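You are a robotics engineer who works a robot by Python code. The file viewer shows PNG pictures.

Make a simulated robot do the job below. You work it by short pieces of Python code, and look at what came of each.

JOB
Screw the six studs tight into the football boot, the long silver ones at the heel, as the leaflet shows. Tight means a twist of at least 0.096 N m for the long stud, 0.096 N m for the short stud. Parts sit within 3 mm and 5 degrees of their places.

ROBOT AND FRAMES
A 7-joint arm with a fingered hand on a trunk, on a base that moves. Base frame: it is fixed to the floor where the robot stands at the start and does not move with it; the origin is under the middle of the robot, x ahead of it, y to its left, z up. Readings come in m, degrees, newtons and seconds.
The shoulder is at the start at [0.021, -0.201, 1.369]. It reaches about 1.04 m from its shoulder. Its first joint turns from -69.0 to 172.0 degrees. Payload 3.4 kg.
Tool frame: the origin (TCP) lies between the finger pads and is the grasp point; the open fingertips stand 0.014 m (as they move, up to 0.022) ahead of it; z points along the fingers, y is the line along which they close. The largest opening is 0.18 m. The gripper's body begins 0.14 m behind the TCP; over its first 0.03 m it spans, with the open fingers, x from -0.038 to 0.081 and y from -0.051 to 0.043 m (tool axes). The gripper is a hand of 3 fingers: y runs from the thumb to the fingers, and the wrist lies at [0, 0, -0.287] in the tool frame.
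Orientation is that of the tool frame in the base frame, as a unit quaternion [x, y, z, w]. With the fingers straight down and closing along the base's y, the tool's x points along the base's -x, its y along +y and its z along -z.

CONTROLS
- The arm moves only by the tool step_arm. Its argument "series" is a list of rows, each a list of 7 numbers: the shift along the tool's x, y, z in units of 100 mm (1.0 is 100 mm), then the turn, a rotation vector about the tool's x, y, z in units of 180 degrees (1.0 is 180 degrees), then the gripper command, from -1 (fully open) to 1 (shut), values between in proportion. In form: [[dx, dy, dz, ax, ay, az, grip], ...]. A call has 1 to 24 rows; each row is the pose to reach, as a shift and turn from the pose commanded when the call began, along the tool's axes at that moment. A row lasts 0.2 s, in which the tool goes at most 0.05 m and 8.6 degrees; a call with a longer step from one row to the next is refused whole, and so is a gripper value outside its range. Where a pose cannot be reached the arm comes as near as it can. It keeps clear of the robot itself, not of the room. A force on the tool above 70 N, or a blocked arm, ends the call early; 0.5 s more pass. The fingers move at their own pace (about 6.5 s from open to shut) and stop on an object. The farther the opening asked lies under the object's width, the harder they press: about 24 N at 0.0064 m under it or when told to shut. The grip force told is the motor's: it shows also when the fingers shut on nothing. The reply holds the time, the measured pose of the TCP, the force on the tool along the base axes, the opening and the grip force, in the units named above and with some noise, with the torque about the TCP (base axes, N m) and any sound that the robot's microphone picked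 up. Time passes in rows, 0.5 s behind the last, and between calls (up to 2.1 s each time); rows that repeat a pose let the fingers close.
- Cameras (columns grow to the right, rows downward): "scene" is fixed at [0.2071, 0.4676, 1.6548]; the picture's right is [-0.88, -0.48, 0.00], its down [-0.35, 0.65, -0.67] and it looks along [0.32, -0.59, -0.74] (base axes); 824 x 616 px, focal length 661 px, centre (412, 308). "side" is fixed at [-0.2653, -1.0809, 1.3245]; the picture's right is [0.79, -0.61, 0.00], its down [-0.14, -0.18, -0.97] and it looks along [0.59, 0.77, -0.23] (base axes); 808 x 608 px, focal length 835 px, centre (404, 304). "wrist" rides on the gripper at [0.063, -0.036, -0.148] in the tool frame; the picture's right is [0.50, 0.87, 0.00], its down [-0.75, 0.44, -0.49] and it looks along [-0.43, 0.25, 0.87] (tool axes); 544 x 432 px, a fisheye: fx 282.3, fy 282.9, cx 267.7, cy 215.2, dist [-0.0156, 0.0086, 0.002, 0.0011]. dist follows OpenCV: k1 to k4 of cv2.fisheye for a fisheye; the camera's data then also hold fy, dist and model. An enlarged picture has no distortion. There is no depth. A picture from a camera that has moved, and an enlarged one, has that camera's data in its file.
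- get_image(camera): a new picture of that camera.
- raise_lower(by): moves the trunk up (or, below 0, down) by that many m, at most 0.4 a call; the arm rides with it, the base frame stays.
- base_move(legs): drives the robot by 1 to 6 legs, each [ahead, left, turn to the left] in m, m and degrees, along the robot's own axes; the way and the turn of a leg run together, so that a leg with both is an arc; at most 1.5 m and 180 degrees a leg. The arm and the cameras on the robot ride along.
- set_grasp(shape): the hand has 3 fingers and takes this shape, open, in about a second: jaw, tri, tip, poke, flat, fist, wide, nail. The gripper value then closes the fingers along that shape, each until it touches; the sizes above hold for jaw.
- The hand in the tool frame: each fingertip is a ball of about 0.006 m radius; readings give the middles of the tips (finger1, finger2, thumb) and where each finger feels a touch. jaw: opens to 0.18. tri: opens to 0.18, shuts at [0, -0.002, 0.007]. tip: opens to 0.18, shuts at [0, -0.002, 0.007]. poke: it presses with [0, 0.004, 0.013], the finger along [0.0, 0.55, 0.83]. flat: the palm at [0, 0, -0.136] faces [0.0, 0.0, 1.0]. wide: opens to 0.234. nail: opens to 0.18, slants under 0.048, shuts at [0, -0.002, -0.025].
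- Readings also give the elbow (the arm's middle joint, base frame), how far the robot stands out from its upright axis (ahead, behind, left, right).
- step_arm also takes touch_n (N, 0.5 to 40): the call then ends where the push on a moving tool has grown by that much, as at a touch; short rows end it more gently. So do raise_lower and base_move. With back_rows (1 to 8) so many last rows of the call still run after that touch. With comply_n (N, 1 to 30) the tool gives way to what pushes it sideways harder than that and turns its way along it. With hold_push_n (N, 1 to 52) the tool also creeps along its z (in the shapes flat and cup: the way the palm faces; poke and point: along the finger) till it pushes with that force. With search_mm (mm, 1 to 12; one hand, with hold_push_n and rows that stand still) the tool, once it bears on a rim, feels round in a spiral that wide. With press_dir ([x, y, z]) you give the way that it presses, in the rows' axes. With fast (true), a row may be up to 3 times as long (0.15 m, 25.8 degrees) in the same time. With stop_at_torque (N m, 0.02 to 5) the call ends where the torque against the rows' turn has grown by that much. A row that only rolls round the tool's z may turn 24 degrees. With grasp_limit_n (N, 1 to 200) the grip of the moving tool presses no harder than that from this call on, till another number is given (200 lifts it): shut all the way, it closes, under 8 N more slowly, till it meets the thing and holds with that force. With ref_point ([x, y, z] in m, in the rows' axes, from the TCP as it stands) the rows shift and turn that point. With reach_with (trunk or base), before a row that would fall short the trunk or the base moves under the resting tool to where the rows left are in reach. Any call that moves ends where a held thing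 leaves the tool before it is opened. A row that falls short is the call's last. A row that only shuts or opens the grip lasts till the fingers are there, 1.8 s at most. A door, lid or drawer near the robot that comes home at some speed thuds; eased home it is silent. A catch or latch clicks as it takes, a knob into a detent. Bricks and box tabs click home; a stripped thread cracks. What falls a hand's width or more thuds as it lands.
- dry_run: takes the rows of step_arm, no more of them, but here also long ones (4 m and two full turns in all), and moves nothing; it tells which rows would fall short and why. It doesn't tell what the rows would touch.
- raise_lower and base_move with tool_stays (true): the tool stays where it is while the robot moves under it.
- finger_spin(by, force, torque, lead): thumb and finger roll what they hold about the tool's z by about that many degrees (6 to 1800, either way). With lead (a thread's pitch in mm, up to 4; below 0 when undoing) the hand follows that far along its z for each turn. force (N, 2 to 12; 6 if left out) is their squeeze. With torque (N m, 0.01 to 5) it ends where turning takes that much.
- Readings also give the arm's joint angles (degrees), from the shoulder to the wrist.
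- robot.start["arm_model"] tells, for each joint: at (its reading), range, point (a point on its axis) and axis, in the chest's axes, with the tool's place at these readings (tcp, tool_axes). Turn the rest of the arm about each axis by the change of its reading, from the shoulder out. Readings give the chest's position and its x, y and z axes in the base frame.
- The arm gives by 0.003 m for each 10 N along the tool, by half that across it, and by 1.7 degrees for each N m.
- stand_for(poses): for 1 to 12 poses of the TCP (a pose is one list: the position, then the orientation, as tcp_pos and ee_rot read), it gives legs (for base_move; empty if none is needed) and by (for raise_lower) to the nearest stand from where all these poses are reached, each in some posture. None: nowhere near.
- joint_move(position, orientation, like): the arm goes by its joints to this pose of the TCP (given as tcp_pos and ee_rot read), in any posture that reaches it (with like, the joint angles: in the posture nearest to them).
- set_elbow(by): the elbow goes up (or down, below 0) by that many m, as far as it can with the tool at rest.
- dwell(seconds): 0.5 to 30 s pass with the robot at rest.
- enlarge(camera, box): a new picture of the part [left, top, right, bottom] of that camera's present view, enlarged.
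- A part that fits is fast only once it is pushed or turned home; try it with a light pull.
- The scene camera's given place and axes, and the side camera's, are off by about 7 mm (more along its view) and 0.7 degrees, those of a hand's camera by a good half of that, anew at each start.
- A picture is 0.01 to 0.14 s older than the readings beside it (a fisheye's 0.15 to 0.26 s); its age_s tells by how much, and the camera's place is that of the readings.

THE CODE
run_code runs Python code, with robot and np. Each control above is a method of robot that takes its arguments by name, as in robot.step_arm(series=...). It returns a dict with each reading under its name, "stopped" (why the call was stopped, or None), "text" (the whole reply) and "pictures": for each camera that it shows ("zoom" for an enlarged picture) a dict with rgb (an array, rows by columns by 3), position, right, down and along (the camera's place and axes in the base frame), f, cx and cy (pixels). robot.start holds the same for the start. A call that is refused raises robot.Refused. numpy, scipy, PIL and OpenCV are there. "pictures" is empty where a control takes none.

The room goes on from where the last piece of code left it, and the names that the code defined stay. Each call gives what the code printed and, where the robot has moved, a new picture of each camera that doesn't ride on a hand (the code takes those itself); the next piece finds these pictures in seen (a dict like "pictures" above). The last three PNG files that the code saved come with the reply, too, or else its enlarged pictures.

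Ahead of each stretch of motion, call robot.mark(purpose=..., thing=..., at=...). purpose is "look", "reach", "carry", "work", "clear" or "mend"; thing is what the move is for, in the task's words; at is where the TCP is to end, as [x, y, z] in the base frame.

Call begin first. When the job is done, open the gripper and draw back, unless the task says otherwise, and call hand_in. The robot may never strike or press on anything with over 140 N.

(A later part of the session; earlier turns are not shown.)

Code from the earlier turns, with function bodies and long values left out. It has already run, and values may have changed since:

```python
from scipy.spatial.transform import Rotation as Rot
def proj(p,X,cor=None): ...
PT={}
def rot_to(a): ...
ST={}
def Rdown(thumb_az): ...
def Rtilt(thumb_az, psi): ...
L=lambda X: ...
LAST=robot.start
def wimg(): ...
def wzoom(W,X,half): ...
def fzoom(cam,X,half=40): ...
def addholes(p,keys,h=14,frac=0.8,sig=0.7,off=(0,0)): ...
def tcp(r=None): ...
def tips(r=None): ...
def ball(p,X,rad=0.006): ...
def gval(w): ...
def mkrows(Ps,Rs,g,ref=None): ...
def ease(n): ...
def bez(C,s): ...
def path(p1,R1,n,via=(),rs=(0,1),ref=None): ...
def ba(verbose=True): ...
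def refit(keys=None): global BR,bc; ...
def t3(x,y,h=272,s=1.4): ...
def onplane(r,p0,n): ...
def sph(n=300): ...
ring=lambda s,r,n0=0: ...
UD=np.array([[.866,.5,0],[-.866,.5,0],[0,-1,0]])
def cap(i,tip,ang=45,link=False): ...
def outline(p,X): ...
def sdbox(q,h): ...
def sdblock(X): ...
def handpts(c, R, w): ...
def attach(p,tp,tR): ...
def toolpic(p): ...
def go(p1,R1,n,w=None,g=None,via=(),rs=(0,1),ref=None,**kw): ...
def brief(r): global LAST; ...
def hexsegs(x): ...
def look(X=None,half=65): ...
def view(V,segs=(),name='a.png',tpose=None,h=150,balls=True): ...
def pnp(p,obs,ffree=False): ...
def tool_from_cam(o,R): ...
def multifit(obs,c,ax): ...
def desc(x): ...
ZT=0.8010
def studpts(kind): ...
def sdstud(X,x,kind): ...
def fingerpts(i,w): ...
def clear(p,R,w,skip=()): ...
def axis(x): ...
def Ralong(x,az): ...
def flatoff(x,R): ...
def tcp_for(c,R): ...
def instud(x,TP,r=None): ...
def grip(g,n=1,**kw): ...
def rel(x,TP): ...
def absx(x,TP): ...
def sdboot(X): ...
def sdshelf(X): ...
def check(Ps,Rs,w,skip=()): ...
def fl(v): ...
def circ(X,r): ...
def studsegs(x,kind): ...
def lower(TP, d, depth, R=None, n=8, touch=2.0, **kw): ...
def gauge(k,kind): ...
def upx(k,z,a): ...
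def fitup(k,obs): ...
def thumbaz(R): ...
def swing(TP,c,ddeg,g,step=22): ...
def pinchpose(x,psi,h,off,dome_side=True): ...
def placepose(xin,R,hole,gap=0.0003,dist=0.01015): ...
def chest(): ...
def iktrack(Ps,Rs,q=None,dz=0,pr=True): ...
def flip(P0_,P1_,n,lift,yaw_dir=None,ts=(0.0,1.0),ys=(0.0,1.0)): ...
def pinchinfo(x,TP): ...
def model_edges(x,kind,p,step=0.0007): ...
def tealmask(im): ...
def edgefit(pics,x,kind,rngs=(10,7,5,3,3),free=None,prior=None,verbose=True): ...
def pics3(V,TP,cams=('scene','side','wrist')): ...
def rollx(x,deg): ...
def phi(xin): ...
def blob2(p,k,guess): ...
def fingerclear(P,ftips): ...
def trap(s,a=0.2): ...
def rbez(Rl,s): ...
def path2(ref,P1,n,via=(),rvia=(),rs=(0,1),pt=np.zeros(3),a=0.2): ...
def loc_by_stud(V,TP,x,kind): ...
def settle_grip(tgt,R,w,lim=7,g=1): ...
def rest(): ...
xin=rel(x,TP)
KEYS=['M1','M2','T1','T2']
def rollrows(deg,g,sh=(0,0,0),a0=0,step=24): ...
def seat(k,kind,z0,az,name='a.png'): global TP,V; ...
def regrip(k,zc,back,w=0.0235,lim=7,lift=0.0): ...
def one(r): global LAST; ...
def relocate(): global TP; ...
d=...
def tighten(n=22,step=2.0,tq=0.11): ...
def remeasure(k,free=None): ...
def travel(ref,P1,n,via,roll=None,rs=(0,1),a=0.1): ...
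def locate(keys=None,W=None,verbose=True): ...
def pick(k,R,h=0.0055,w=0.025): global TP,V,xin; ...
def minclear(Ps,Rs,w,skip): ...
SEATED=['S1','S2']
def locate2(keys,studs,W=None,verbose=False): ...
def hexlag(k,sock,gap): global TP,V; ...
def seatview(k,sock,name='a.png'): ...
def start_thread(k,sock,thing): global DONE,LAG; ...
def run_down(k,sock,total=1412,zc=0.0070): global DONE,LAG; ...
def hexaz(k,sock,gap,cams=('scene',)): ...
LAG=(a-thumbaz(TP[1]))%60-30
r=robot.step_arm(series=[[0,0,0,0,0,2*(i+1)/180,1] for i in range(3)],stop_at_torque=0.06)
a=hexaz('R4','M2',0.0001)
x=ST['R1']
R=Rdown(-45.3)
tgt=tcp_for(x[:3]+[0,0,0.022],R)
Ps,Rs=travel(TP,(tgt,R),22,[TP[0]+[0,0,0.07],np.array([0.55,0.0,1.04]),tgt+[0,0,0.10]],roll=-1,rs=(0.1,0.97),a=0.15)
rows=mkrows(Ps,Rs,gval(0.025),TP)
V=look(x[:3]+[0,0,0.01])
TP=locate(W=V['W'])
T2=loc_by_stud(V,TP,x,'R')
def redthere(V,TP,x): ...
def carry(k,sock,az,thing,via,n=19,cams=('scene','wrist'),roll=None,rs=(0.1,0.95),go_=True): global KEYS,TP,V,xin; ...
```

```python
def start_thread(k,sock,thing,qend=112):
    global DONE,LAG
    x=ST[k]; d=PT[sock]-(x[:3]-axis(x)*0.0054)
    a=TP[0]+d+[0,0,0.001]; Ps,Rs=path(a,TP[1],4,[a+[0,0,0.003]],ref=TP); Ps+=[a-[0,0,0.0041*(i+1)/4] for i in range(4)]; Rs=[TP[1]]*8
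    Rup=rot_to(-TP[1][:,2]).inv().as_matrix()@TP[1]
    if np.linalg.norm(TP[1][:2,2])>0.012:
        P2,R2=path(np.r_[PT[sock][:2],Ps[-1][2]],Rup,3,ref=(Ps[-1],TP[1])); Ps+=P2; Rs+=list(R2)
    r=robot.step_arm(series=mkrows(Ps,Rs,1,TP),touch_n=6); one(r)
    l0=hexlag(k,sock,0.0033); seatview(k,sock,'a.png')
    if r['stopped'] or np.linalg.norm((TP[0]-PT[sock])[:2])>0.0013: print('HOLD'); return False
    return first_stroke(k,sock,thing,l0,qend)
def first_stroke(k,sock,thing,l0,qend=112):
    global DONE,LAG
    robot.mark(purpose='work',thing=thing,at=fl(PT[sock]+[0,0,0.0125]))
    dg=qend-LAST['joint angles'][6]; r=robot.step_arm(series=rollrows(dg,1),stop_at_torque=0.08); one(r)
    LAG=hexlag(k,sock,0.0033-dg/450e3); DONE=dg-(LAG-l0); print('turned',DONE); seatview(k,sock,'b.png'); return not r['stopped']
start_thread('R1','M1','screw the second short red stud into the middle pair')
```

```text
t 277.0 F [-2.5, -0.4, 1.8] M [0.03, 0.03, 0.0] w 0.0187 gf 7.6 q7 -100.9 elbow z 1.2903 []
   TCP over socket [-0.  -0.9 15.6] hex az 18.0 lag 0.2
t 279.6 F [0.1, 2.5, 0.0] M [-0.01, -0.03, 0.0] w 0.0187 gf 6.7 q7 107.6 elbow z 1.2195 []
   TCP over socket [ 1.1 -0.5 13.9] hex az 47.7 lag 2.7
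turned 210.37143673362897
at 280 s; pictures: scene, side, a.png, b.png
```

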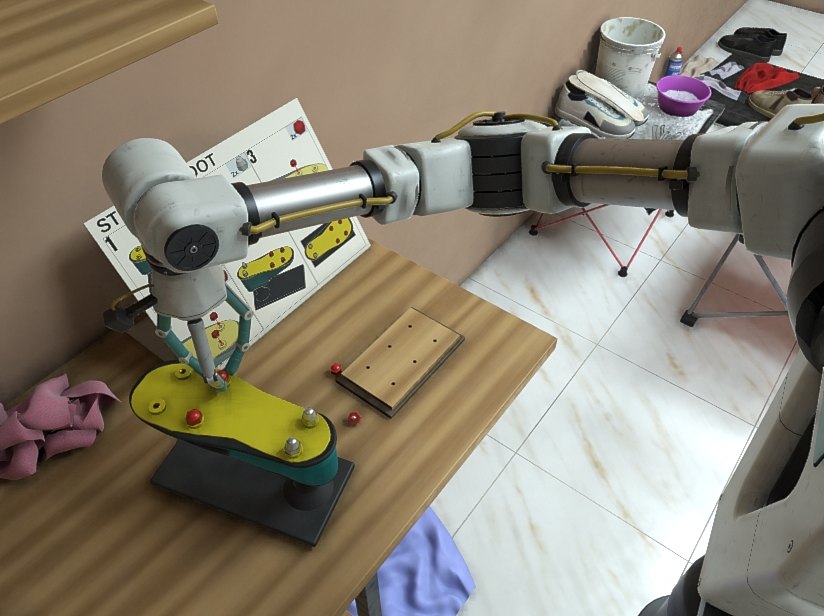

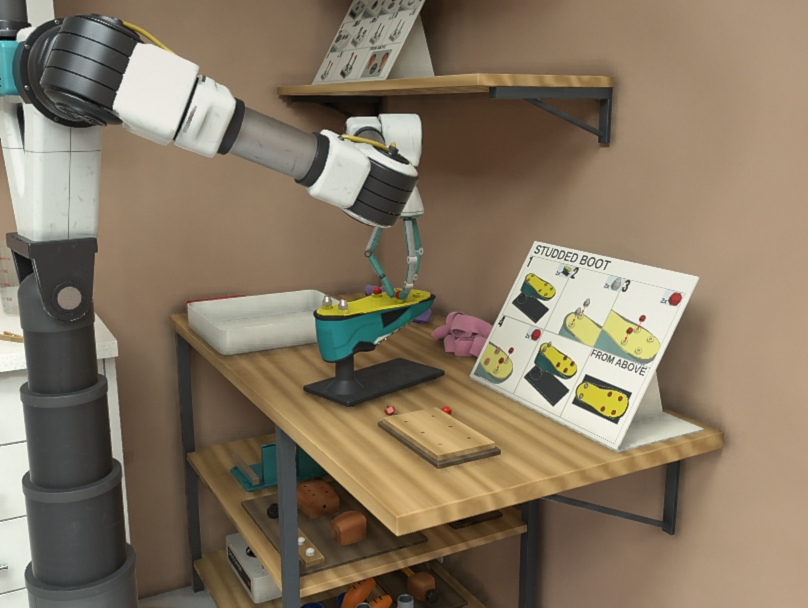

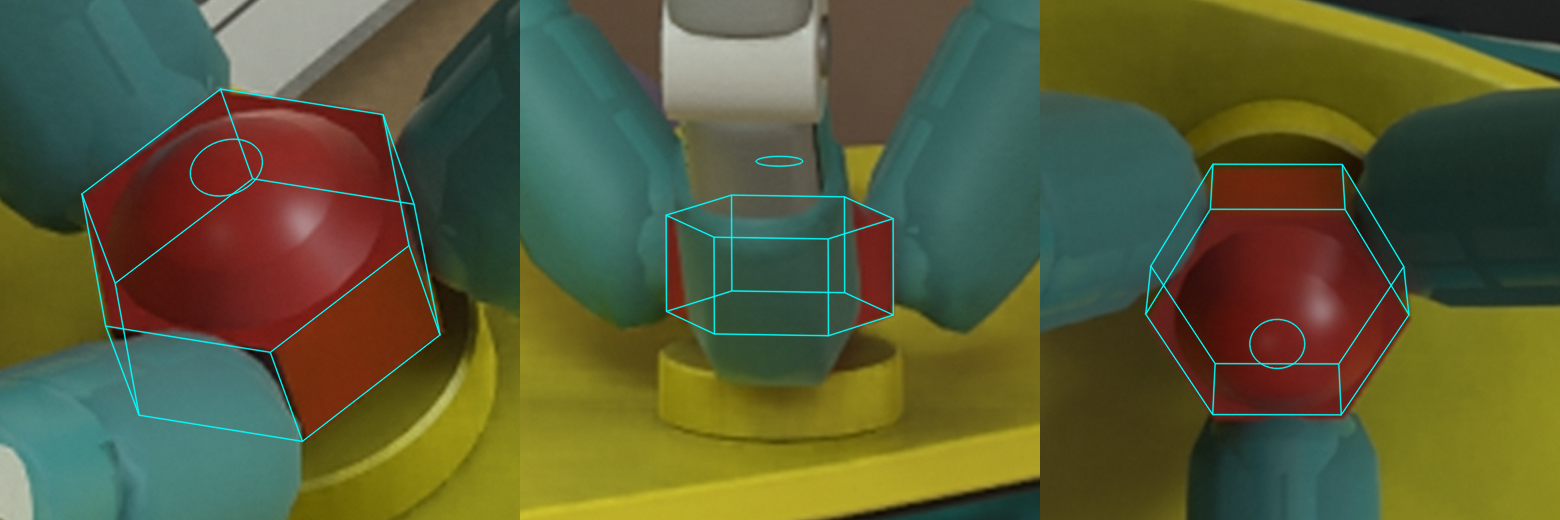

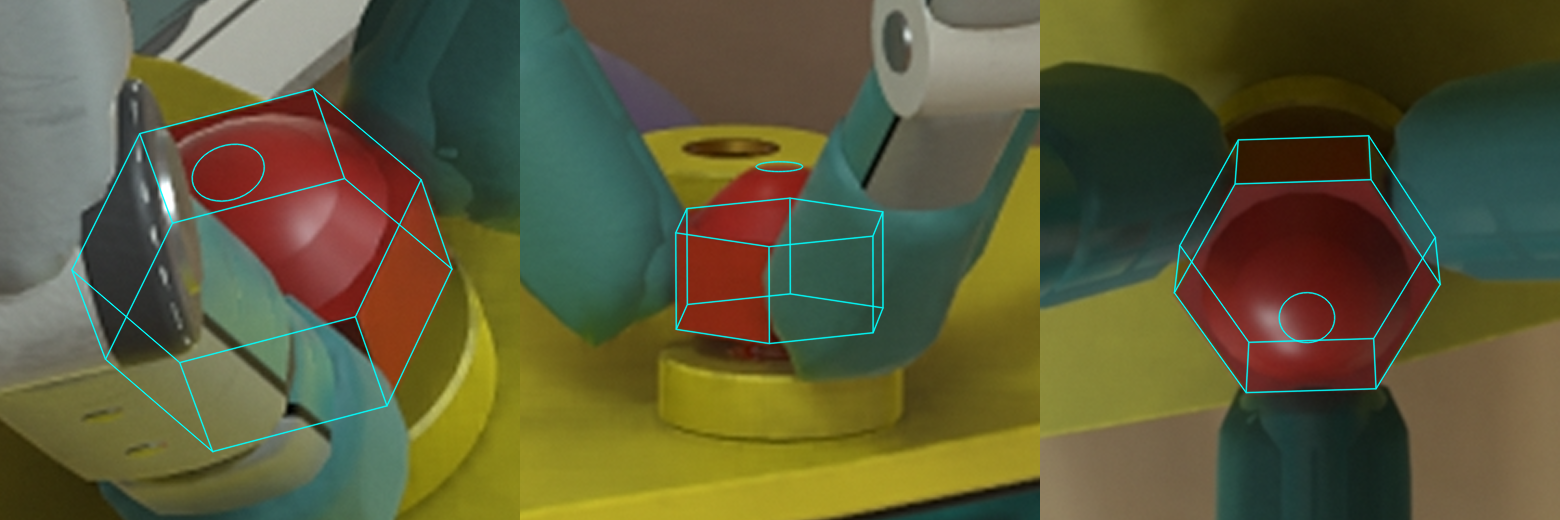

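```python
def regrip(k,zc,back,w=0.025,lim=7):
    g=gval(w); sh=TP[1].T@(PT[k]+[0,0,zc+0.007]-TP[0])*10*0.65
    rows=[[0,0,0,0,0,0,g],fl(sh)+[0,0,-8/180,g]]
    n=int(np.ceil((back-18)/24))
    rows+=[fl(sh)+[0,0,float(-a/180),g] for a in np.linspace(8,back-10,n+1)[1:]]
    rows+=[fl(sh)+[0,0,float(-back/180),g],fl(sh)+[0,0,float(-back/180),1]]
    r=robot.step_arm(series=rows,grasp_limit_n=lim); one(r); return r
def run_down(k,sock,total=1410):
    global DONE,LAG
    n=int(np.ceil((total-DONE)/252))
    for i in range(n):
        dg=(total-DONE)/(n-i)+1.5
        r=regrip(sock,[0.0054,0.0054,0.0057,0.0061,0.0066,0.007][n-1-i],240+LAG)
        if r['stopped']: return False
        r=robot.step_arm(series=rollrows(dg,1),stop_at_torque=0.065); one(r)
        LAG=hexlag(k,sock,max(0.0033-(DONE+dg)/450e3,0.0001))
        if r['stopped']: return False
        DONE+=dg-LAG
        if abs(LAG)>14: return False
    print('turned',DONE); return True
def finish(k,sock):
    global TP
    a0=np.degrees(ST[k][5])
    r=robot.step_arm(series=[[0,0,0,0,0,0,1]]+[[0,0,0,0,0,2*(i+1)/180,1] for i in range(21)],stop_at_torque=0.13,grasp_limit_n=19); one(r); print(r.get('touch')); rest()
    a=hexaz(k,sock,0.0001,('scene','side')); ST[k]=upx(sock,0.0001,a); print('stud turned a further',(a0-a)%60)
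    TP=locate2(KEYS,SEATED+[k],verbose=True); print((TP[0]-PT[sock])*1000,(a-thumbaz(TP[1]))%60-30); seatview(k,sock)
ok=run_down('R1','M1')
if ok and 0.0113<TP[0][2]-PT['M1'][2]<0.0135: finish('R1','M1')
else: seatview('R1','M1')
```

```text
t 284.1 F [-0.4, 0.2, -0.3] M [0.01, -0.04, 0.01] w 0.0162 gf 5.0 q7 -130.4 elbow z 1.2998 []
t 287.5 F [1.0, 1.2, 0.9] M [0.0, 0.02, 0.03] w 0.0159 gf 5.2 q7 106.7 elbow z 1.2213 []
   TCP over socket [ 0.5 -0.5 12.9] hex az 49.7 lag 3.5
t 292.8 F [0.8, 0.1, -0.4] M [0.0, -0.01, -0.02] w 0.016 gf 5.1 q7 -132.3 elbow z 1.2964 []
t 295.8 F [0.9, 0.8, -0.5] M [-0.02, -0.02, 0.02] w 0.0153 gf 5.3 q7 105.4 elbow z 1.2252 []
   TCP over socket [ 0.7 -0.5 12.6] hex az 50.9 lag 3.2
t 300.6 F [0.6, 0.5, -0.4] M [-0.02, 0.02, -0.01] w 0.0156 gf 5.0 q7 -133.8 elbow z 1.2998 []
t 303.6 F [0.2, -2.8, 0.2] M [-0.06, -0.01, 0.02] w 0.0148 gf 7.0 q7 105.3 elbow z 1.2274 []
   TCP over socket [-0.6 -0.8 12.6] hex az 48.4 lag 0.3
t 308.3 F [0.5, 1.4, 0.5] M [0.01, 0.01, 0.01] w 0.0172 gf 5.4 q7 -131.1 elbow z 1.3012 []
t 311.3 F [-1.6, -1.8, 0.5] M [0.0, 0.01, 0.01] w 0.0172 gf 7.6 q7 106.1 elbow z 1.2271 []
   TCP over socket [-0.7 -1.  12.8] hex az 48.6 lag 1.6
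t 315.8 F [-1.6, 0.3, 0.1] M [-0.02, 0.05, 0.04] w 0.0186 gf 6.8 q7 -130.9 elbow z 1.3043 []
t 318.8 F [-1.0, -2.3, -0.6] M [-0.06, 0.01, -0.02] w 0.0182 gf 6.9 q7 107.4 elbow z 1.228 []
   TCP over socket [-0.2 -0.5 12.6] hex az 46.9 lag 0.5
turned 1411.0299677989015
t 324.6 F [1.0, -3.1, 0.2] M [-0.02, -0.07, 0.11] w 0.0186 gf 18.7 q7 134.5 elbow z 1.2186 ['stopped in row 16: the torque grew by the amount asked; the commanded pose is now the measured one']
[[0.0089, 0.0055, 0.0069], [-0.0073, 0.0052, 0.0064], [-0.0003, -0.0094, 0.0051]]
stud turned a further 18.8823403875451
located by ['T1', 'T2', 'R4'] res [-0.2 -0.2  0.5  0.3 -0.3 -0.3] shift mm [ 0.7 -0.5 -1.4]
[-1.4263 -0.3312 11.8282] 9.865936415883496
at 325 s; pictures: scene, side, a.png
```

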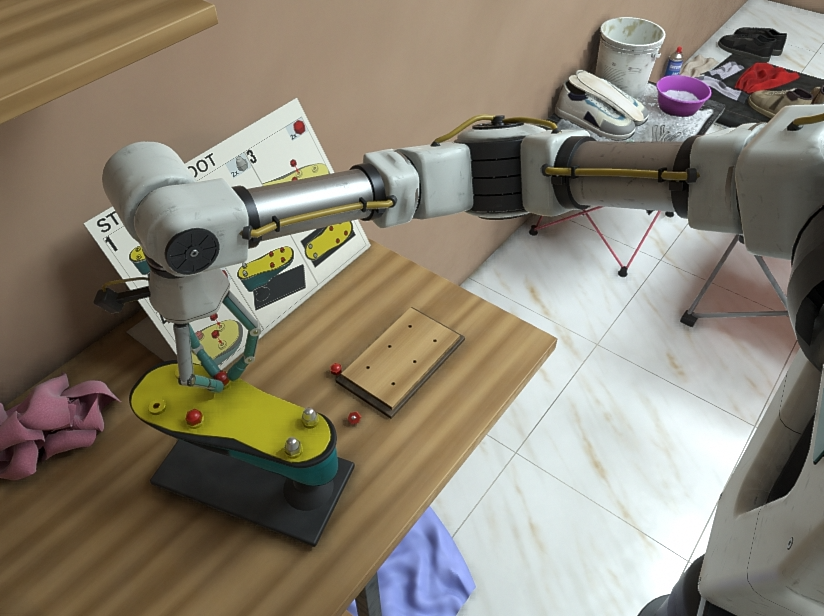

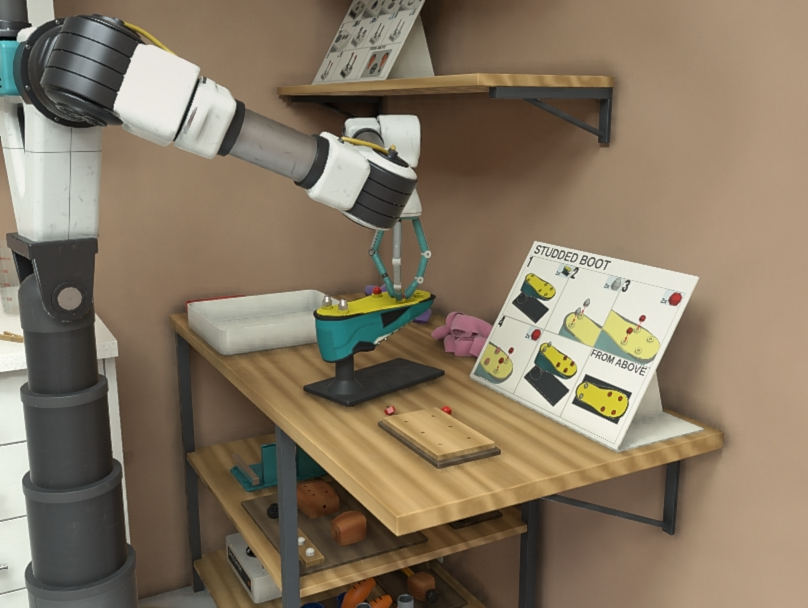

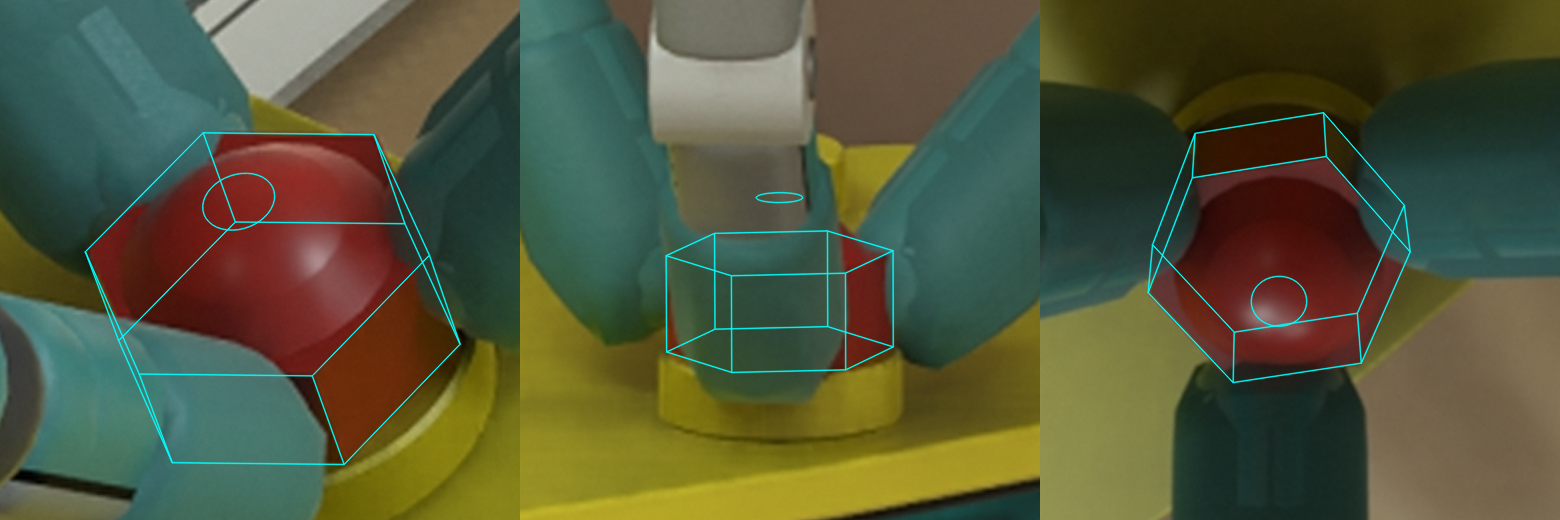

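```python
r=robot.step_arm(series=[[0,0,0,0,0,1.8*(i+1)/180,1] for i in range(3)],stop_at_torque=0.08); one(r); print(r.get('touch')); rest()
a=hexaz('R1','M1',0.0001); print(a); ST['R1']=upx('M1',0.0001,a)
TP=locate2(KEYS,SEATED+['R1'],verbose=True); print((TP[0]-PT['M1'])*1000,(a-thumbaz(TP[1]))%60-30); seatview('R1','M1')
# grasp options for the red stud at the block's corner
x=ST['R2']; res=[]
CAPS=lambda w:[cap(i,UD[i]*(w/2+0.0063)+[0,0,0.007],link=True)[::2] for i in range(3)]
Co=CAPS(0.0215)
for az in range(-30,95,5):
    for lean in (0,5,10,15,20):
        for laz in ((0,) if lean==0 else (-20,0,20,40,60)):
            R=Rot.from_rotvec(np.radians(lean)*np.array([-np.sin(np.radians(laz)),np.cos(np.radians(laz)),0])).as_matrix()@Rdown(az)
            for h in np.arange(0.004,0.016,0.0005):
                p=tcp_for(x[:3]+[0,0,h],R); X=np.vstack(Co)@R.T+p
                if sdblock(X).min()>-0.5 and X[:,2].min()>ZT-0.0005: break
            hh=((UD*0.0138+[0,0,.007])@R.T+p-x[:3])[:,2]*1000; res.append((round(hh.max(),1),az,lean,laz,hh.round(1),round(flatoff(x,R))))
for lean in (0,5,10,15,20):
    for r_ in sorted([r for r in res if r[2]==lean],key=lambda r:r[0])[:4]: print(r_)
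```

```text
t 325.6 F [-0.5, -1.7, 0.0] M [-0.07, -0.04, 0.18] w 0.0186 gf 19.1 q7 139.2 elbow z 1.2112 []
[[0.0092, 0.0063, 0.0065], [-0.0071, 0.0062, 0.0063], [0.0001, -0.0092, 0.0051]]
25.0
located by ['T1', 'T2', 'S2', 'R4'] res [ 0.1 -0.4 -0.1  0.5  0.6  0.1 -0.1 -0.2] shift mm [ 0.5 -0.5 -1.2]
[-1.458  -0.1541 11.9841] 11.736375050465426
(np.float64(12.5), -5, 0, 0, array([12.5, 12.5, 12.5]), 17)
(np.float64(12.5), 0, 0, 0, array([12.5, 12.5, 12.5]), 22)
(np.float64(12.5), 5, 0, 0, array([12.5, 12.5, 12.5]), 27)
(np.float64(12.5), 10, 0, 0, array([12.5, 12.5, 12.5]), -28)
(np.float64(11.9), -5, 5, -20, array([11.3, 11.9,  9.9]), 17)
(np.float64(11.9), 0, 5, -20, array([11.2, 11.9,  9.9]), 22)
(np.float64(12.0), 5, 5, -20, array([11.1, 12. ,  9.9]), 27)
(np.float64(12.1), 0, 5, 0, array([12.1, 12.1, 10.3]), 22)
(np.float64(11.2), 0, 10, 0, array([11.2, 11.2,  7.6]), 22)
(np.float64(11.4), 0, 10, -20, array([ 9.9, 11.4,  7.3]), 22)
(np.float64(11.5), 5, 10, -20, array([ 9.7, 11.5,  7.4]), 27)
(np.float64(11.6), 10, 10, -20, array([ 9.5, 11.6,  7.5]), -28)
(np.float64(11.0), 5, 15, -20, array([ 8.4, 11. ,  4.8]), 27)
(np.float64(11.1), -5, 15, 0, array([11.1, 10.6,  5.5]), 16)
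(np.float64(11.3), 0, 15, 0, array([11.3, 11.3,  6. ]), 22)
(np.float64(11.3), 15, 15, -20, array([ 7.7, 11.3,  5.1]), -22)
(np.float64(11.3), 5, 20, 0, array([10.6, 11.3,  3.9]), 27)
(np.float64(11.4), 0, 20, 0, array([11.4, 11.4,  4.3]), 22)
(np.float64(11.6), 10, 20, 0, array([10.2, 11.6,  3.9]), -28)
(np.float64(11.8), -5, 20, 0, array([11.8, 11.1,  4.4]), 16)
at 326 s; pictures: scene, side, a.png
```

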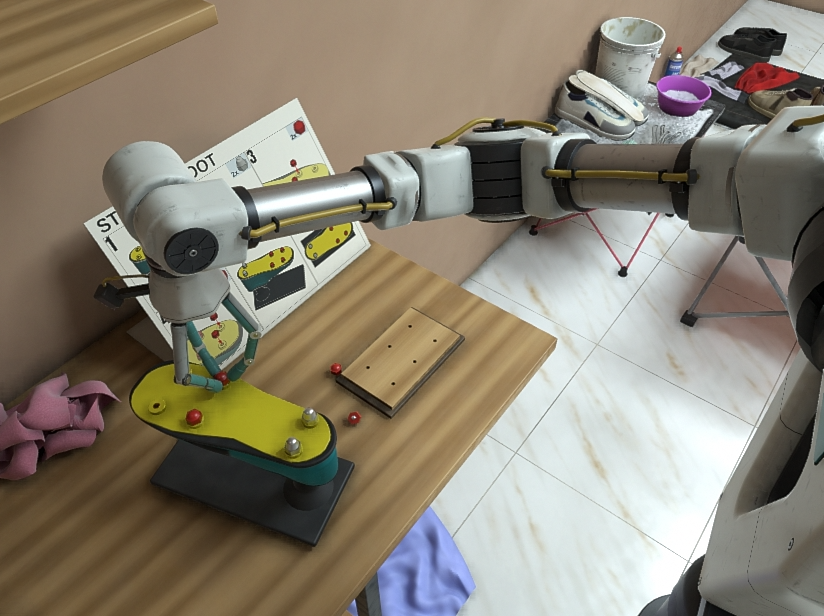

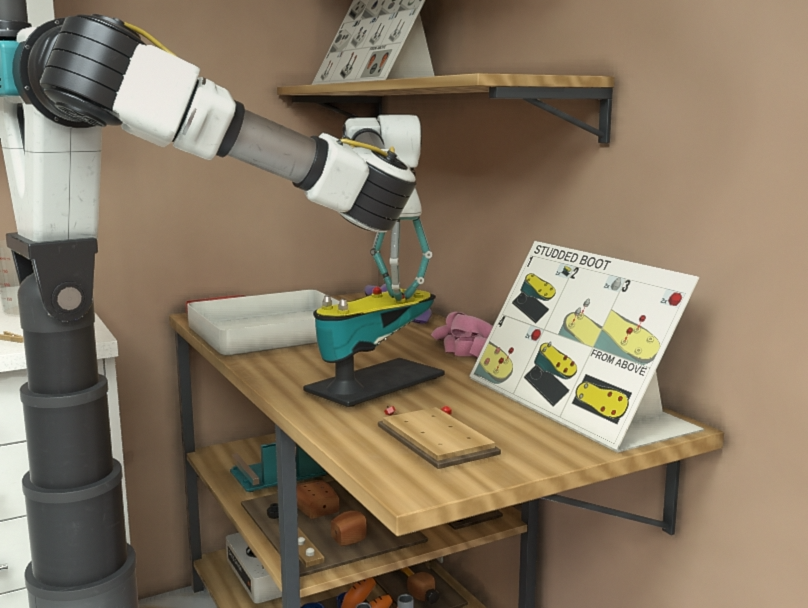

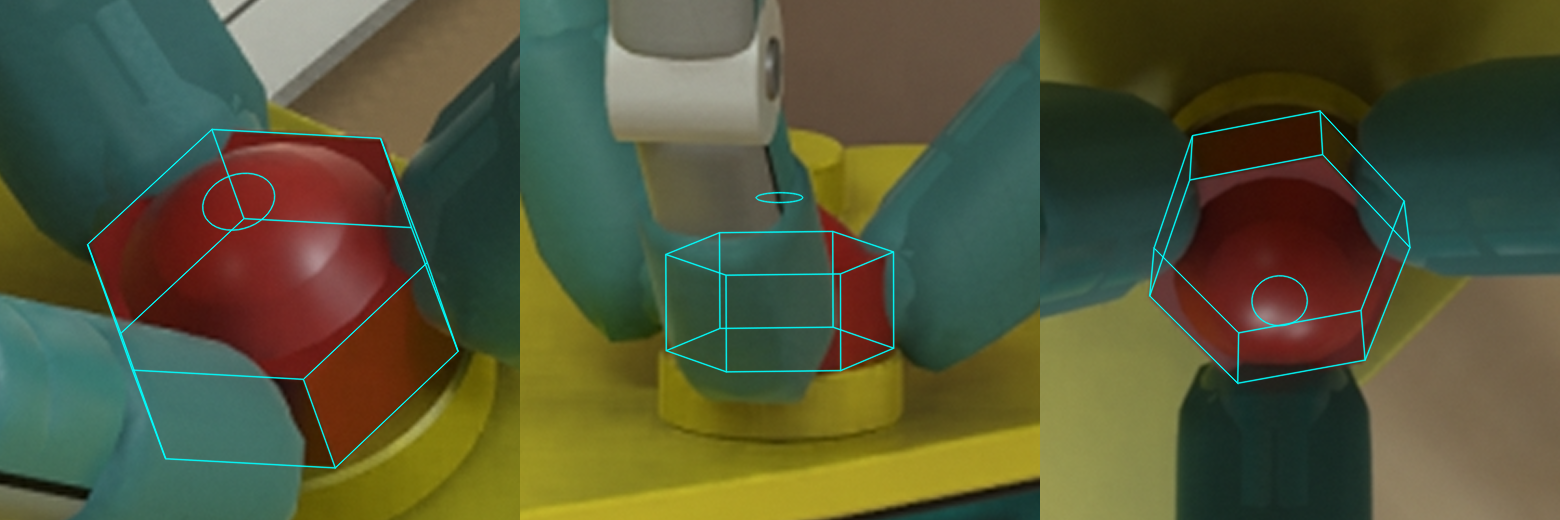

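```python
SEATED.append('R1')
x=ST['R2']; Co=[cap(i,UD[i]*(0.012+0.0063)+[0,0,0.007],link=True) for i in range(3)]; Cc=[cap(i,UD[i]*0.0163+[0,0,0.007],link=True) for i in range(3)]
PC=np.array([0,0.0081,0.007])
for az in (8.3,3,-2):
    for psi in (0,-5):
        R=Rtilt(az,psi); out=[]
        for off in (0,0.001,0.002,0.003):
            for h in (0.005,0.0065):
                p=x[:3]+[0,0,h]+off*np.array([np.cos(np.radians(az)),np.sin(np.radians(az)),0])-R@PC
                out.append((off*1000,h*1000,[min(sdblock(C[i]@R.T+p).min() for C in (Co,Cc)).round(1).item() for i in (0,1)]))
        print(az,psi,out)
print()
for psi in (30,35,40,45):
    R=Rtilt(188.3,psi); p=x[:3]+[0,0,0.0055]-R@PC; print(psi,[min(sdblock(C[i]@R.T+p).min() for C in (Co,Cc)).round(1).item() for i in range(3)],sdblock(cap(2,np.array([0,-0.013,0.007]))@R.T+p).min().round(1),clear(p,R,0.024)['table'])
```

```text
8.3 0 [(0, 5.0, [8.1, -0.8]), (0, 6.5, [8.4, -0.7]), (1.0, 5.0, [9.0, -0.5]), (1.0, 6.5, [9.3, -0.1]), (2.0, 5.0, [10.0, 0.2]), (2.0, 6.5, [10.3, 0.2]), (3.0, 5.0, [10.9, 0.6]), (3.0, 6.5, [11.2, 1.1])]
8.3 -5 [(0, 5.0, [8.3, -1.0]), (0, 6.5, [8.7, -0.8]), (1.0, 5.0, [9.2, -0.3]), (1.0, 6.5, [9.6, -0.3]), (2.0, 5.0, [10.2, 0.2]), (2.0, 6.5, [10.5, 0.2]), (3.0, 5.0, [11.1, 0.8]), (3.0, 6.5, [11.4, 1.1])]
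3 0 [(0, 5.0, [6.0, -0.0]), (0, 6.5, [6.4, 0.5]), (1.0, 5.0, [6.9, 0.4]), (1.0, 6.5, [7.3, 1.2]), (2.0, 5.0, [7.9, 1.3]), (2.0, 6.5, [8.3, 2.0]), (3.0, 5.0, [8.8, 2.2]), (3.0, 6.5, [9.2, 2.7])]
3 -5 [(0, 5.0, [6.2, 0.2]), (0, 6.5, [6.5, 0.4]), (1.0, 5.0, [7.2, 1.0]), (1.0, 6.5, [7.5, 1.2]), (2.0, 5.0, [8.2, 1.6]), (2.0, 6.5, [8.5, 1.9]), (3.0, 5.0, [9.1, 2.5]), (3.0, 6.5, [9.4, 2.8])]
-2 0 [(0, 5.0, [4.0, 1.2]), (0, 6.5, [4.3, 1.8]), (1.0, 5.0, [4.9, 2.1]), (1.0, 6.5, [5.3, 2.7]), (2.0, 5.0, [5.8, 2.9]), (2.0, 6.5, [6.2, 3.4]), (3.0, 5.0, [6.7, 3.9]), (3.0, 6.5, [7.2, 4.2])]
-2 -5 [(0, 5.0, [4.1, 1.5]), (0, 6.5, [4.4, 1.8]), (1.0, 5.0, [5.1, 2.3]), (1.0, 6.5, [5.4, 2.7]), (2.0, 5.0, [6.1, 3.1]), (2.0, 6.5, [6.4, 3.6]), (3.0, 5.0, [7.0, 4.0]), (3.0, 6.5, [7.4, 4.5])]

30 [0.8, 10.1, -1.7] -3.4 [0.7, 0.7, 17.3]
35 [0.3, 10.1, 0.4] -1.4 [0.7, 0.7, 19.5]
40 [-0.1, 10.1, 2.1] 0.2 [0.8, 0.8, 21.3]
45 [-0.5, 9.7, 3.7] 1.8 [0.9, 0.9, 23.0]
at 326 s; pictures: none, as the robot has not moved
```

```python
R=Rdown(-119); PC2=-UD[1]*0.0081+[0,0,0.007]; print(R@UD[1])
G=(x[:3]+[0,0,0.0062]+0.0013*(R@UD[1])-R@PC2,R); print(clear(*G,0.024))
tgt=G[0]+[0,0,0.020]
Ps,Rs=travel(TP,(tgt,R),21,[TP[0]+[0,0,0.06],np.array([0.61,-0.03,1.04]),tgt+[0,0,0.10]],roll=-1,rs=(0.08,1),a=0.1)
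check(Ps,Rs,0.024); rows=mkrows(Ps,Rs,gval(0.024),TP); d=robot.dry_run(series=rows)['text']; m=minclear(Ps,Rs,0.024,[]); assert d.startswith('every row') and m['shelf']>15,(d,m)
robot.mark(purpose='clear',thing='second short red stud',at=fl(TP[0]))
one(robot.step_arm(series=[[0,0,0,0,0,0,gval(0.024)]]))
robot.mark(purpose='reach',thing='third short red stud',at=fl(G[0]))
one(robot.step_arm(series=rows)); rest()
V=look(x[:3]+[0,0,0.01]); TP=locate(W=V['W']); print('err',(TP[0]-tgt)*1000); T2=loc_by_stud(V,TP,x,'R'); instud(x,TP)
view(V,hexsegs(x),tpose=TP,h=200,name='a.png')
```

```text
[0.9998 0.0175 0.    ]
{'table': [2.9, 2.9, 2.9], 'block': 1.9, 'R2': 1.0}
roll -138.0 max step 7.9 0.024
  table min 22.9 [170, 176, 184, 192, 198, 202, 203, 200, 193, 182, 166, 146, 125, 104, 84, 66, 51, 39, 30, 25, 23]
  block min 14.6 [221, 224, 227, 227, 224, 218, 209, 197, 184, 168, 150, 129, 107, 86, 66, 49, 35, 24, 18, 16, 15]
  R1 min 1.5 [2, 2, 5, 10, 18]
  R4 min 12.7 [13, 16]
  boot min 3.8 [4, 9, 17, 25, 32, 36, 43, 55, 70, 83, 87, 91, 90, 85, 83, 83, 84, 84, 86, 88, 89]
  shelf min 9.2 [39, 34, 26, 18, 12, 9, 10, 13, 20, 30, 46, 64, 85, 106, 126, 144, 159, 171, 180, 185, 187]
  R2 min 9.4 [23, 16, 11, 9]
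Traceback (most recent call last):
  File "code80", line 5, in <module>
    check(Ps,Rs,0.024); rows=mkrows(Ps,Rs,gval(0.024),TP); d=robot.dry_run(series=rows)['text']; m=minclear(Ps,Rs,0.024,[]); assert d.startswith('every row') and m['shelf']>15,(d,m)
                                                                                                                                    ^^^^^^^^^^^^^^^^^^^^^^^^^^^^^^^^^^^^^^^^^^^
AssertionError: ('every row is in reach\nfingertips at the last pose, as now bent (base frame): [[0.622, -0.017, 0.833], [0.641, -0.028, 0.834], [0.623, -0.04, 0.835]]', {'boot': 3.7739744041142558, 'shelf': 9.242070034968531})
at 326 s; pictures: scene, side
```

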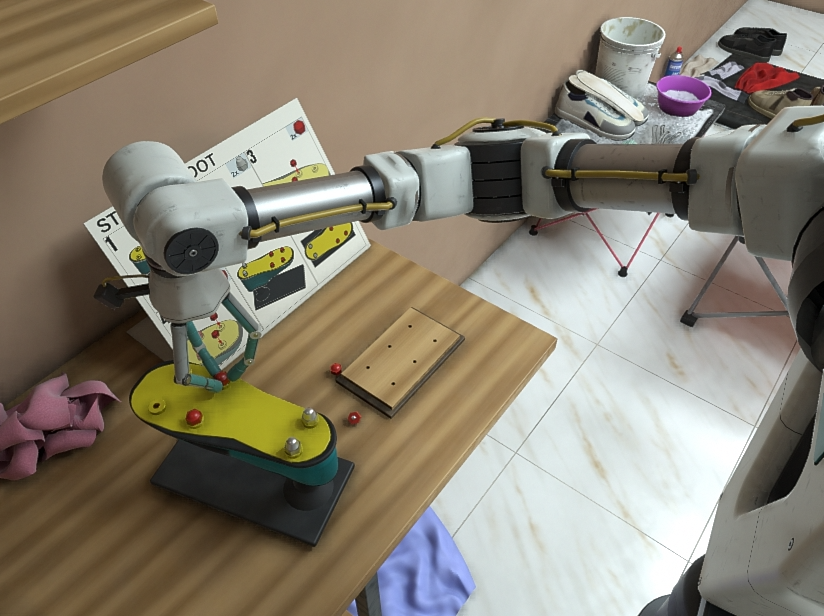

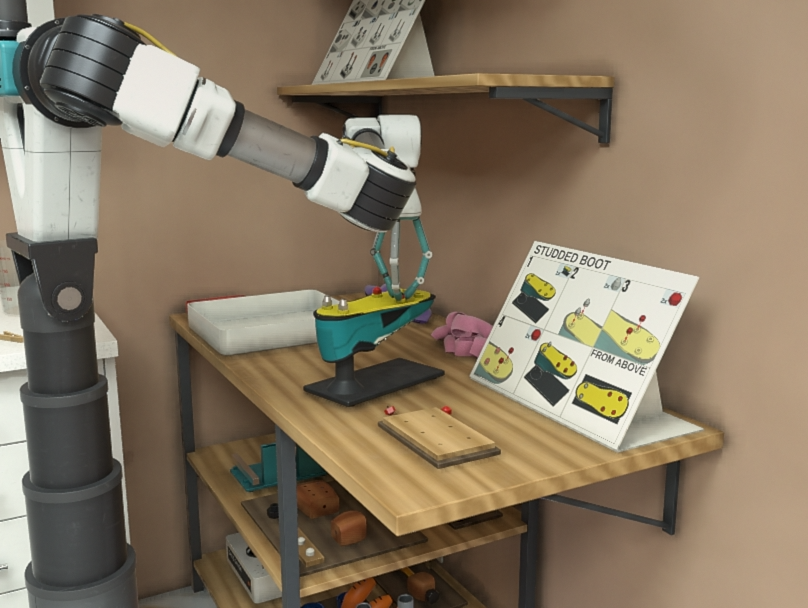

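```python
print(clear(*G,0.026))
Ps,Rs=travel(TP,(tgt,R),21,[TP[0]+[0,0,0.05],np.array([0.59,0.02,1.0]),tgt+[0,0,0.10]],roll=-1,rs=(0.08,1),a=0.1)
check(Ps,Rs,0.026); rows=mkrows(Ps,Rs,gval(0.026),TP); d=robot.dry_run(series=rows)['text']; m=minclear(Ps,Rs,0.026,[]); assert d.startswith('every row') and m['shelf']>15,(d,m)
robot.mark(purpose='clear',thing='second short red stud',at=fl(TP[0]))
one(robot.step_arm(series=[[0,0,0,0,0,0,gval(0.026)]]))
robot.mark(purpose='reach',thing='third short red stud',at=fl(G[0]))
one(robot.step_arm(series=rows)); rest()
V=look(x[:3]+[0,0,0.01]); TP=locate(W=V['W']); print('err',(TP[0]-tgt)*1000); T2=loc_by_stud(V,TP,x,'R'); instud(x,TP)
view(V,hexsegs(x),tpose=TP,h=200,name='a.png')
```

```text
{'table': [2.9, 2.9, 2.9], 'block': 1.6, 'R2': 1.4}
roll -138.0 max step 7.9 0.022
  table min 22.9 [170, 175, 182, 188, 190, 190, 187, 181, 172, 160, 146, 130, 113, 95, 78, 62, 49, 38, 30, 25, 23]
  block min 14.4 [220, 223, 225, 223, 216, 207, 195, 181, 165, 149, 132, 115, 96, 77, 60, 45, 32, 22, 18, 16, 14]
  R1 min 1.9 [2, 2, 4, 7, 11, 21]
  R4 min 12.5 [12, 15, 21]
  boot min 3.6 [4, 8, 15, 21, 24, 23, 26, 35, 51, 60, 67, 74, 75, 76, 78, 80, 82, 83, 86, 88, 89]
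  shelf min 21.4 [39, 35, 28, 23, 21, 24, 28, 35, 43, 54, 66, 81, 98, 115, 132, 148, 161, 172, 180, 185, 187]
  R2 min 9.4 [22, 16, 11, 9]
t 327.1 F [0.0, -0.6, 0.0] M [-0.03, 0.0, 0.01] w 0.0271 gf 0.1 q7 139.3 elbow z 1.2112 []
t 331.9 F [-0.1, 0.6, -0.1] M [-0.03, 0.0, 0.01] w 0.0263 gf 0.1 q7 -7.0 elbow z 1.2117 []
located by ['B1', 'B2', 'B3', 'B4', 'B5', 'B6'] res [ 0.  -0.  -0.6 -0.8 -0.1  0.3  0.3 -0.1  0.2  0.5  0.3  0. ] true [ 0.6285 -0.0295  0.8407] true-read mm [ 0.9  0.  -1.9]
err [-0.6502  1.6466  1.3627]
hand camera offset mm [-0.0998 -0.1126  0.    ]
tips in stud frame: r [19.5 27.8 14.2] ang [ -6.  25. -13.] h [26.9 27.  27.6] centre [ 8.8  1.1 27.2] over table [32.  32.1 32.7]
at 332 s; pictures: scene, side, a.png
```

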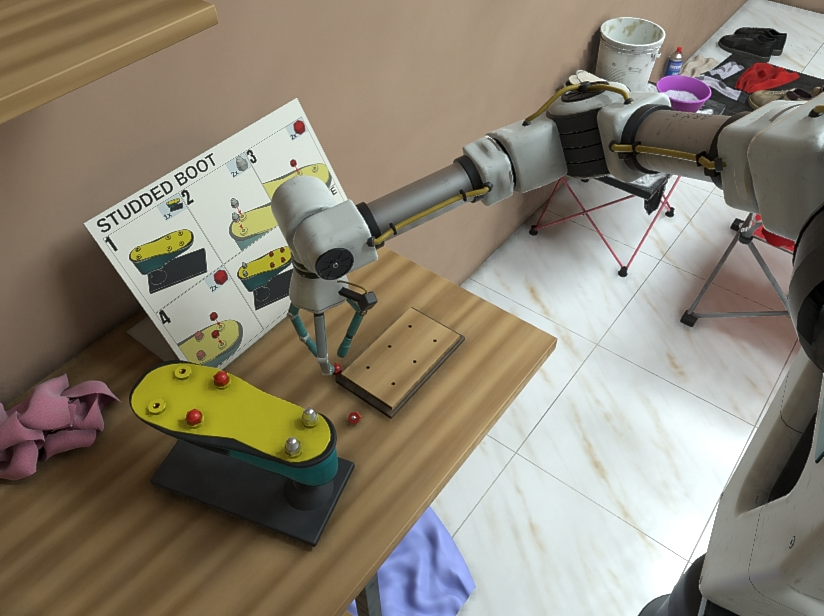

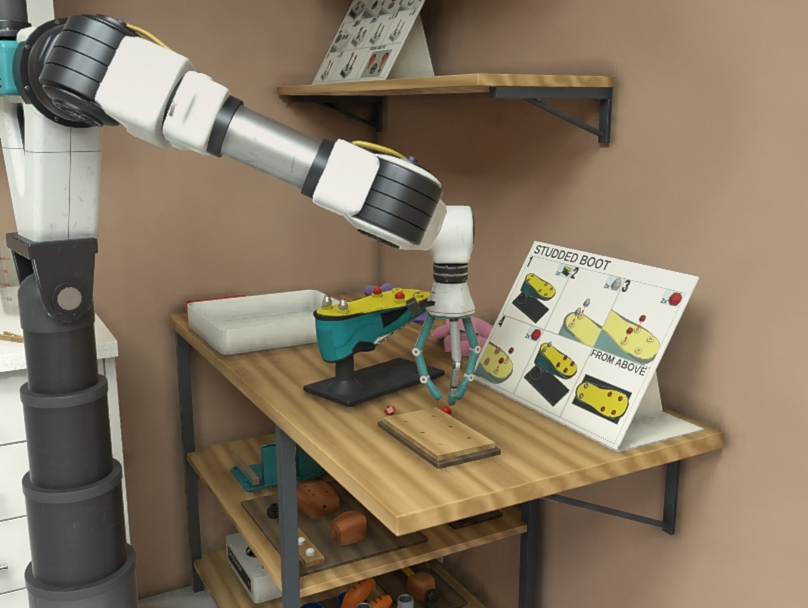

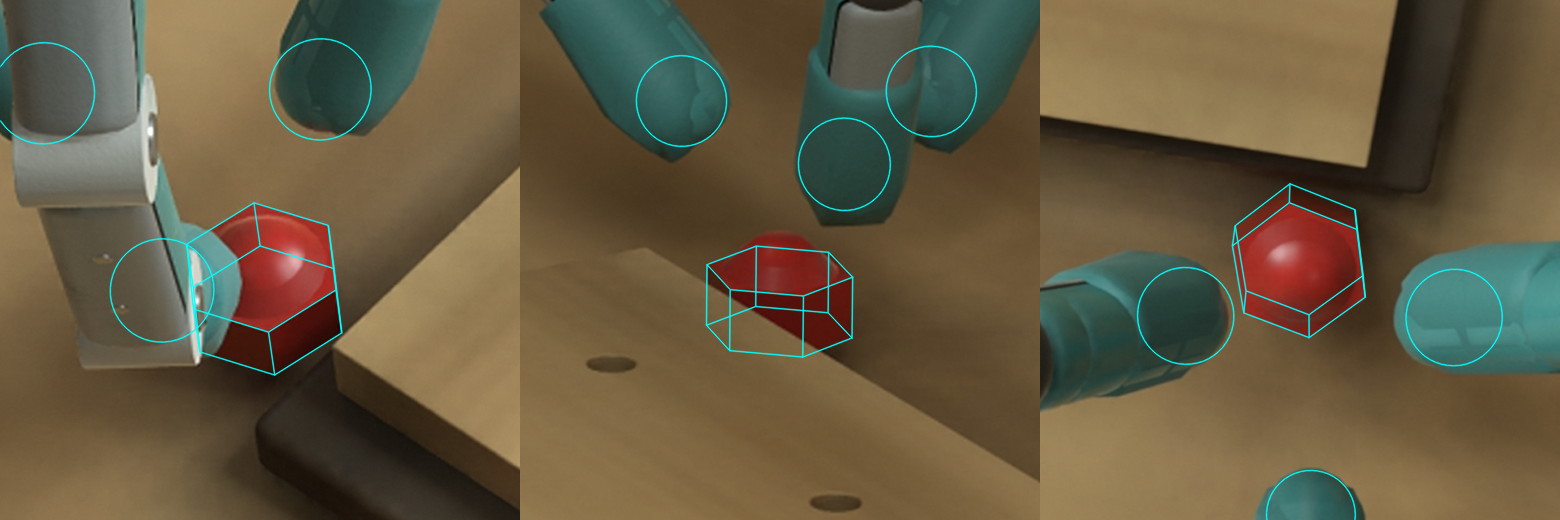

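```python
G=(G[0]-R@np.array([-0.0001,-0.0003,0]),R)
Ps,Rs=path(G[0],R,8,[G[0]+[0.0005,0,0.016]],ref=TP); r=robot.step_arm(series=mkrows(Ps,Rs,gval(0.026),TP),touch_n=3); one(r); print(r.get('touch')); rest()
V=look(x[:3]+[0,0,0.005]); TP=locate(W=V['W']); e=TP[0]-G[0]; print('err',e*1000); T2=loc_by_stud(V,TP,x,'R'); instud(x,TP); view(V,hexsegs(x),tpose=TP,h=170,name='a.png',balls=False)
```

```text
t 334.1 F [-0.6, -0.5, -0.4] M [-0.01, -0.02, -0.01] w 0.0263 gf 0.1 q7 -8.5 elbow z 1.2037 []
None
located by ['B1', 'B2', 'B3', 'B4', 'B5', 'B6'] res [-0.3  0.1 -0.4 -0.3 -0.1  0.2  0.3  0.1  0.5  0.7  0.  -0.6] true [ 0.6293 -0.0309  0.8191] true-read mm [-0.4 -1.7  0.1]
err [ 0.0577 -0.061  -0.2248]
hand camera offset mm [-0.0164  0.0001  0.    ]
tips in stud frame: r [18.  28.5 15.6] ang [-7. 23. -9.] h [5.4 5.5 5.9] centre [ 9.4 -0.3  5.6] over table [10.5 10.6 11. ]
at 334 s; pictures: scene, side, a.png
```

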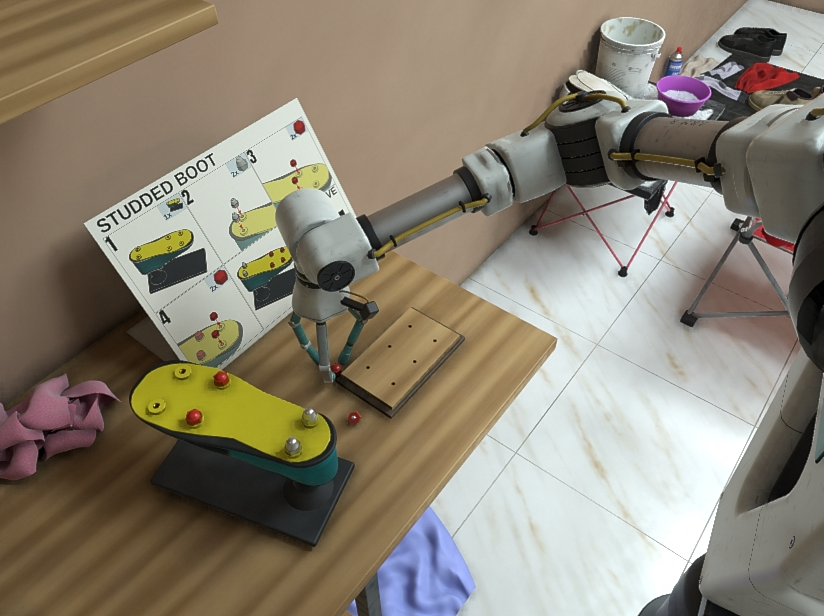

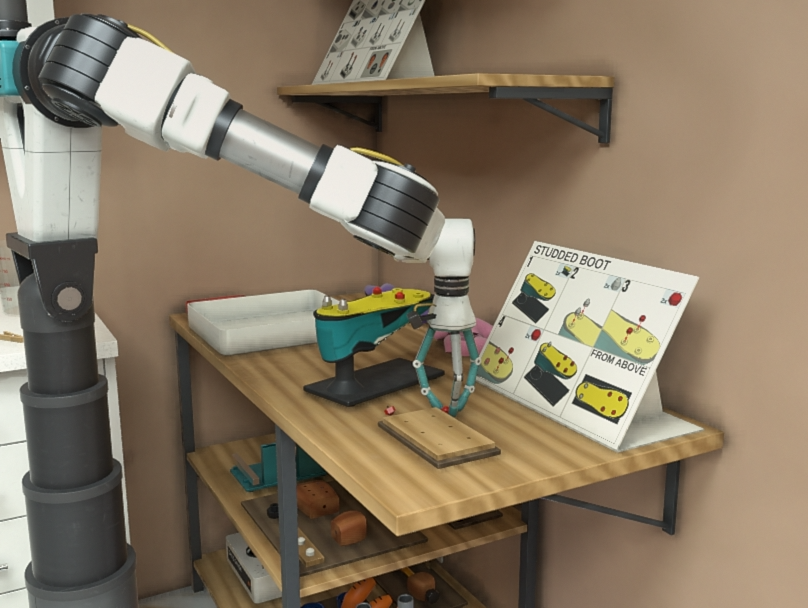

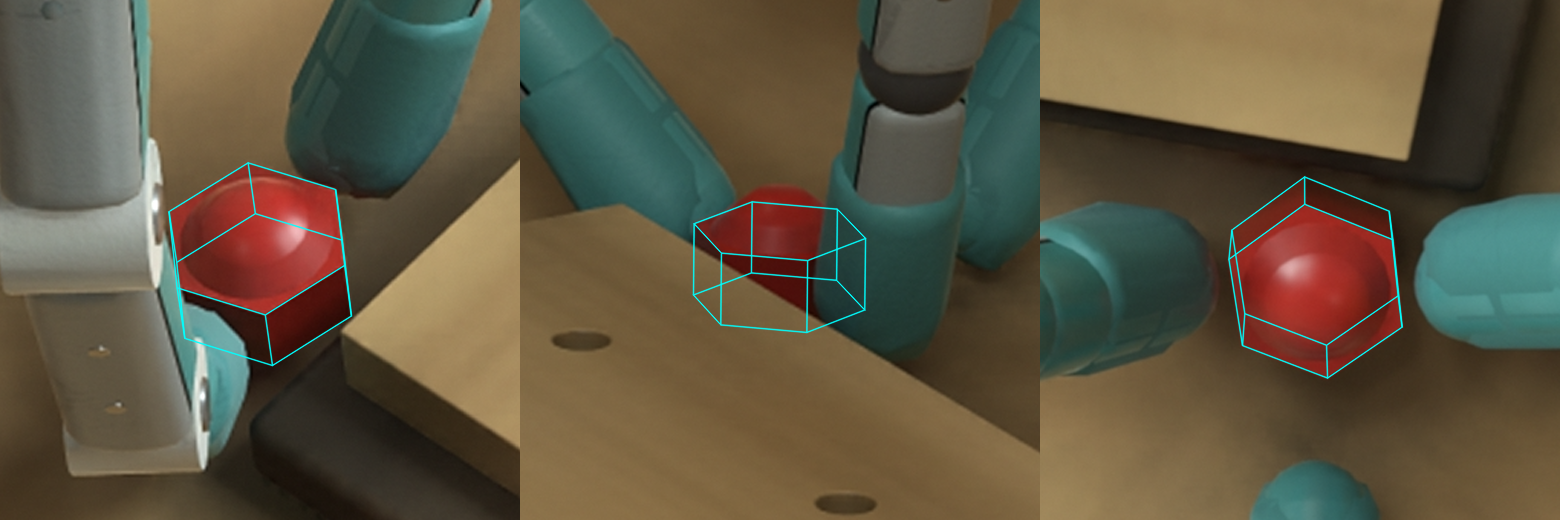

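```python
grip(gval(0.016),grasp_limit_n=4.5); rest()
V=look(x[:3]+[0,0,0.005]); TP=locate(W=V['W'])
y=edgefit(pics3(V,TP),x+[0.0015,0,0,0,0,0],'R',rngs=(12,9,6,4,3)); desc(y); instud(y,TP); xin=rel(y,TP); print('in hand',xin[:3],axis(xin))
view(V,hexsegs(y),tpose=TP,h=160,balls=False,name='b.png')
```

```text
clock: 334.9
tcp_pos: [0.6299, -0.0291, 0.8191]
ee_rot: [0.249, 0.968, 0.001, 0.0]
ft_force: [0.3, -0.4, -0.1]
mean force: [-0.09, -0.01, -0.13]
moment: [0.03, -0.03, 0.02]
grip_width: 0.0203
grasp_force: 4.3
fingertips: [[0.0135, 0.0093, 0.007], [-0.0071, 0.0042, 0.0049], [-0.0004, -0.0155, 0.0068]]
touch: [[0.0111, 0.0044, 0.0057], [-0.0018, 0.0023, 0.0051], [0.0023, -0.0118, 0.0069]]
joint angles: [59.0, 37.8, -83.8, 88.6, 65.1, -76.4, -8.6]
elbow: [0.3401, -0.2389, 1.2037]
joints allow a turn about the tool's z of: [240.0, -160.0]
--
located by ['B1', 'B2', 'B3', 'B4', 'B5', 'B6'] res [-0.1  0.1 -0.6 -0.3 -0.2  0.2  0.3  0.1  0.5  0.7  0.2 -0.7] true [ 0.6297 -0.031   0.819 ] true-read mm [-0.2 -1.9 -0.1]
edge pts [143, 56, 139] median res 0.72
base [ 0.6216 -0.0309  0.8067] axis [ 0.0328 -0.0012  0.9995] tilt 1.9 az -2.1 vertex z [-0.3 -0.1  0.2  0.3  0.1 -0.2] vaz 5.4
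tips in stud frame: r [14.6 16.2 13.8] ang [-8. 25. -2.] h [5.3 7.9 5.4] centre [ 5.9 -0.2  6.2] over table [11.  13.1 11.1]
in hand [ 0.0072 -0.0039  0.0122] [-0.0294  0.0177 -0.9994]
at 335 s; pictures: scene, side, b.png
```

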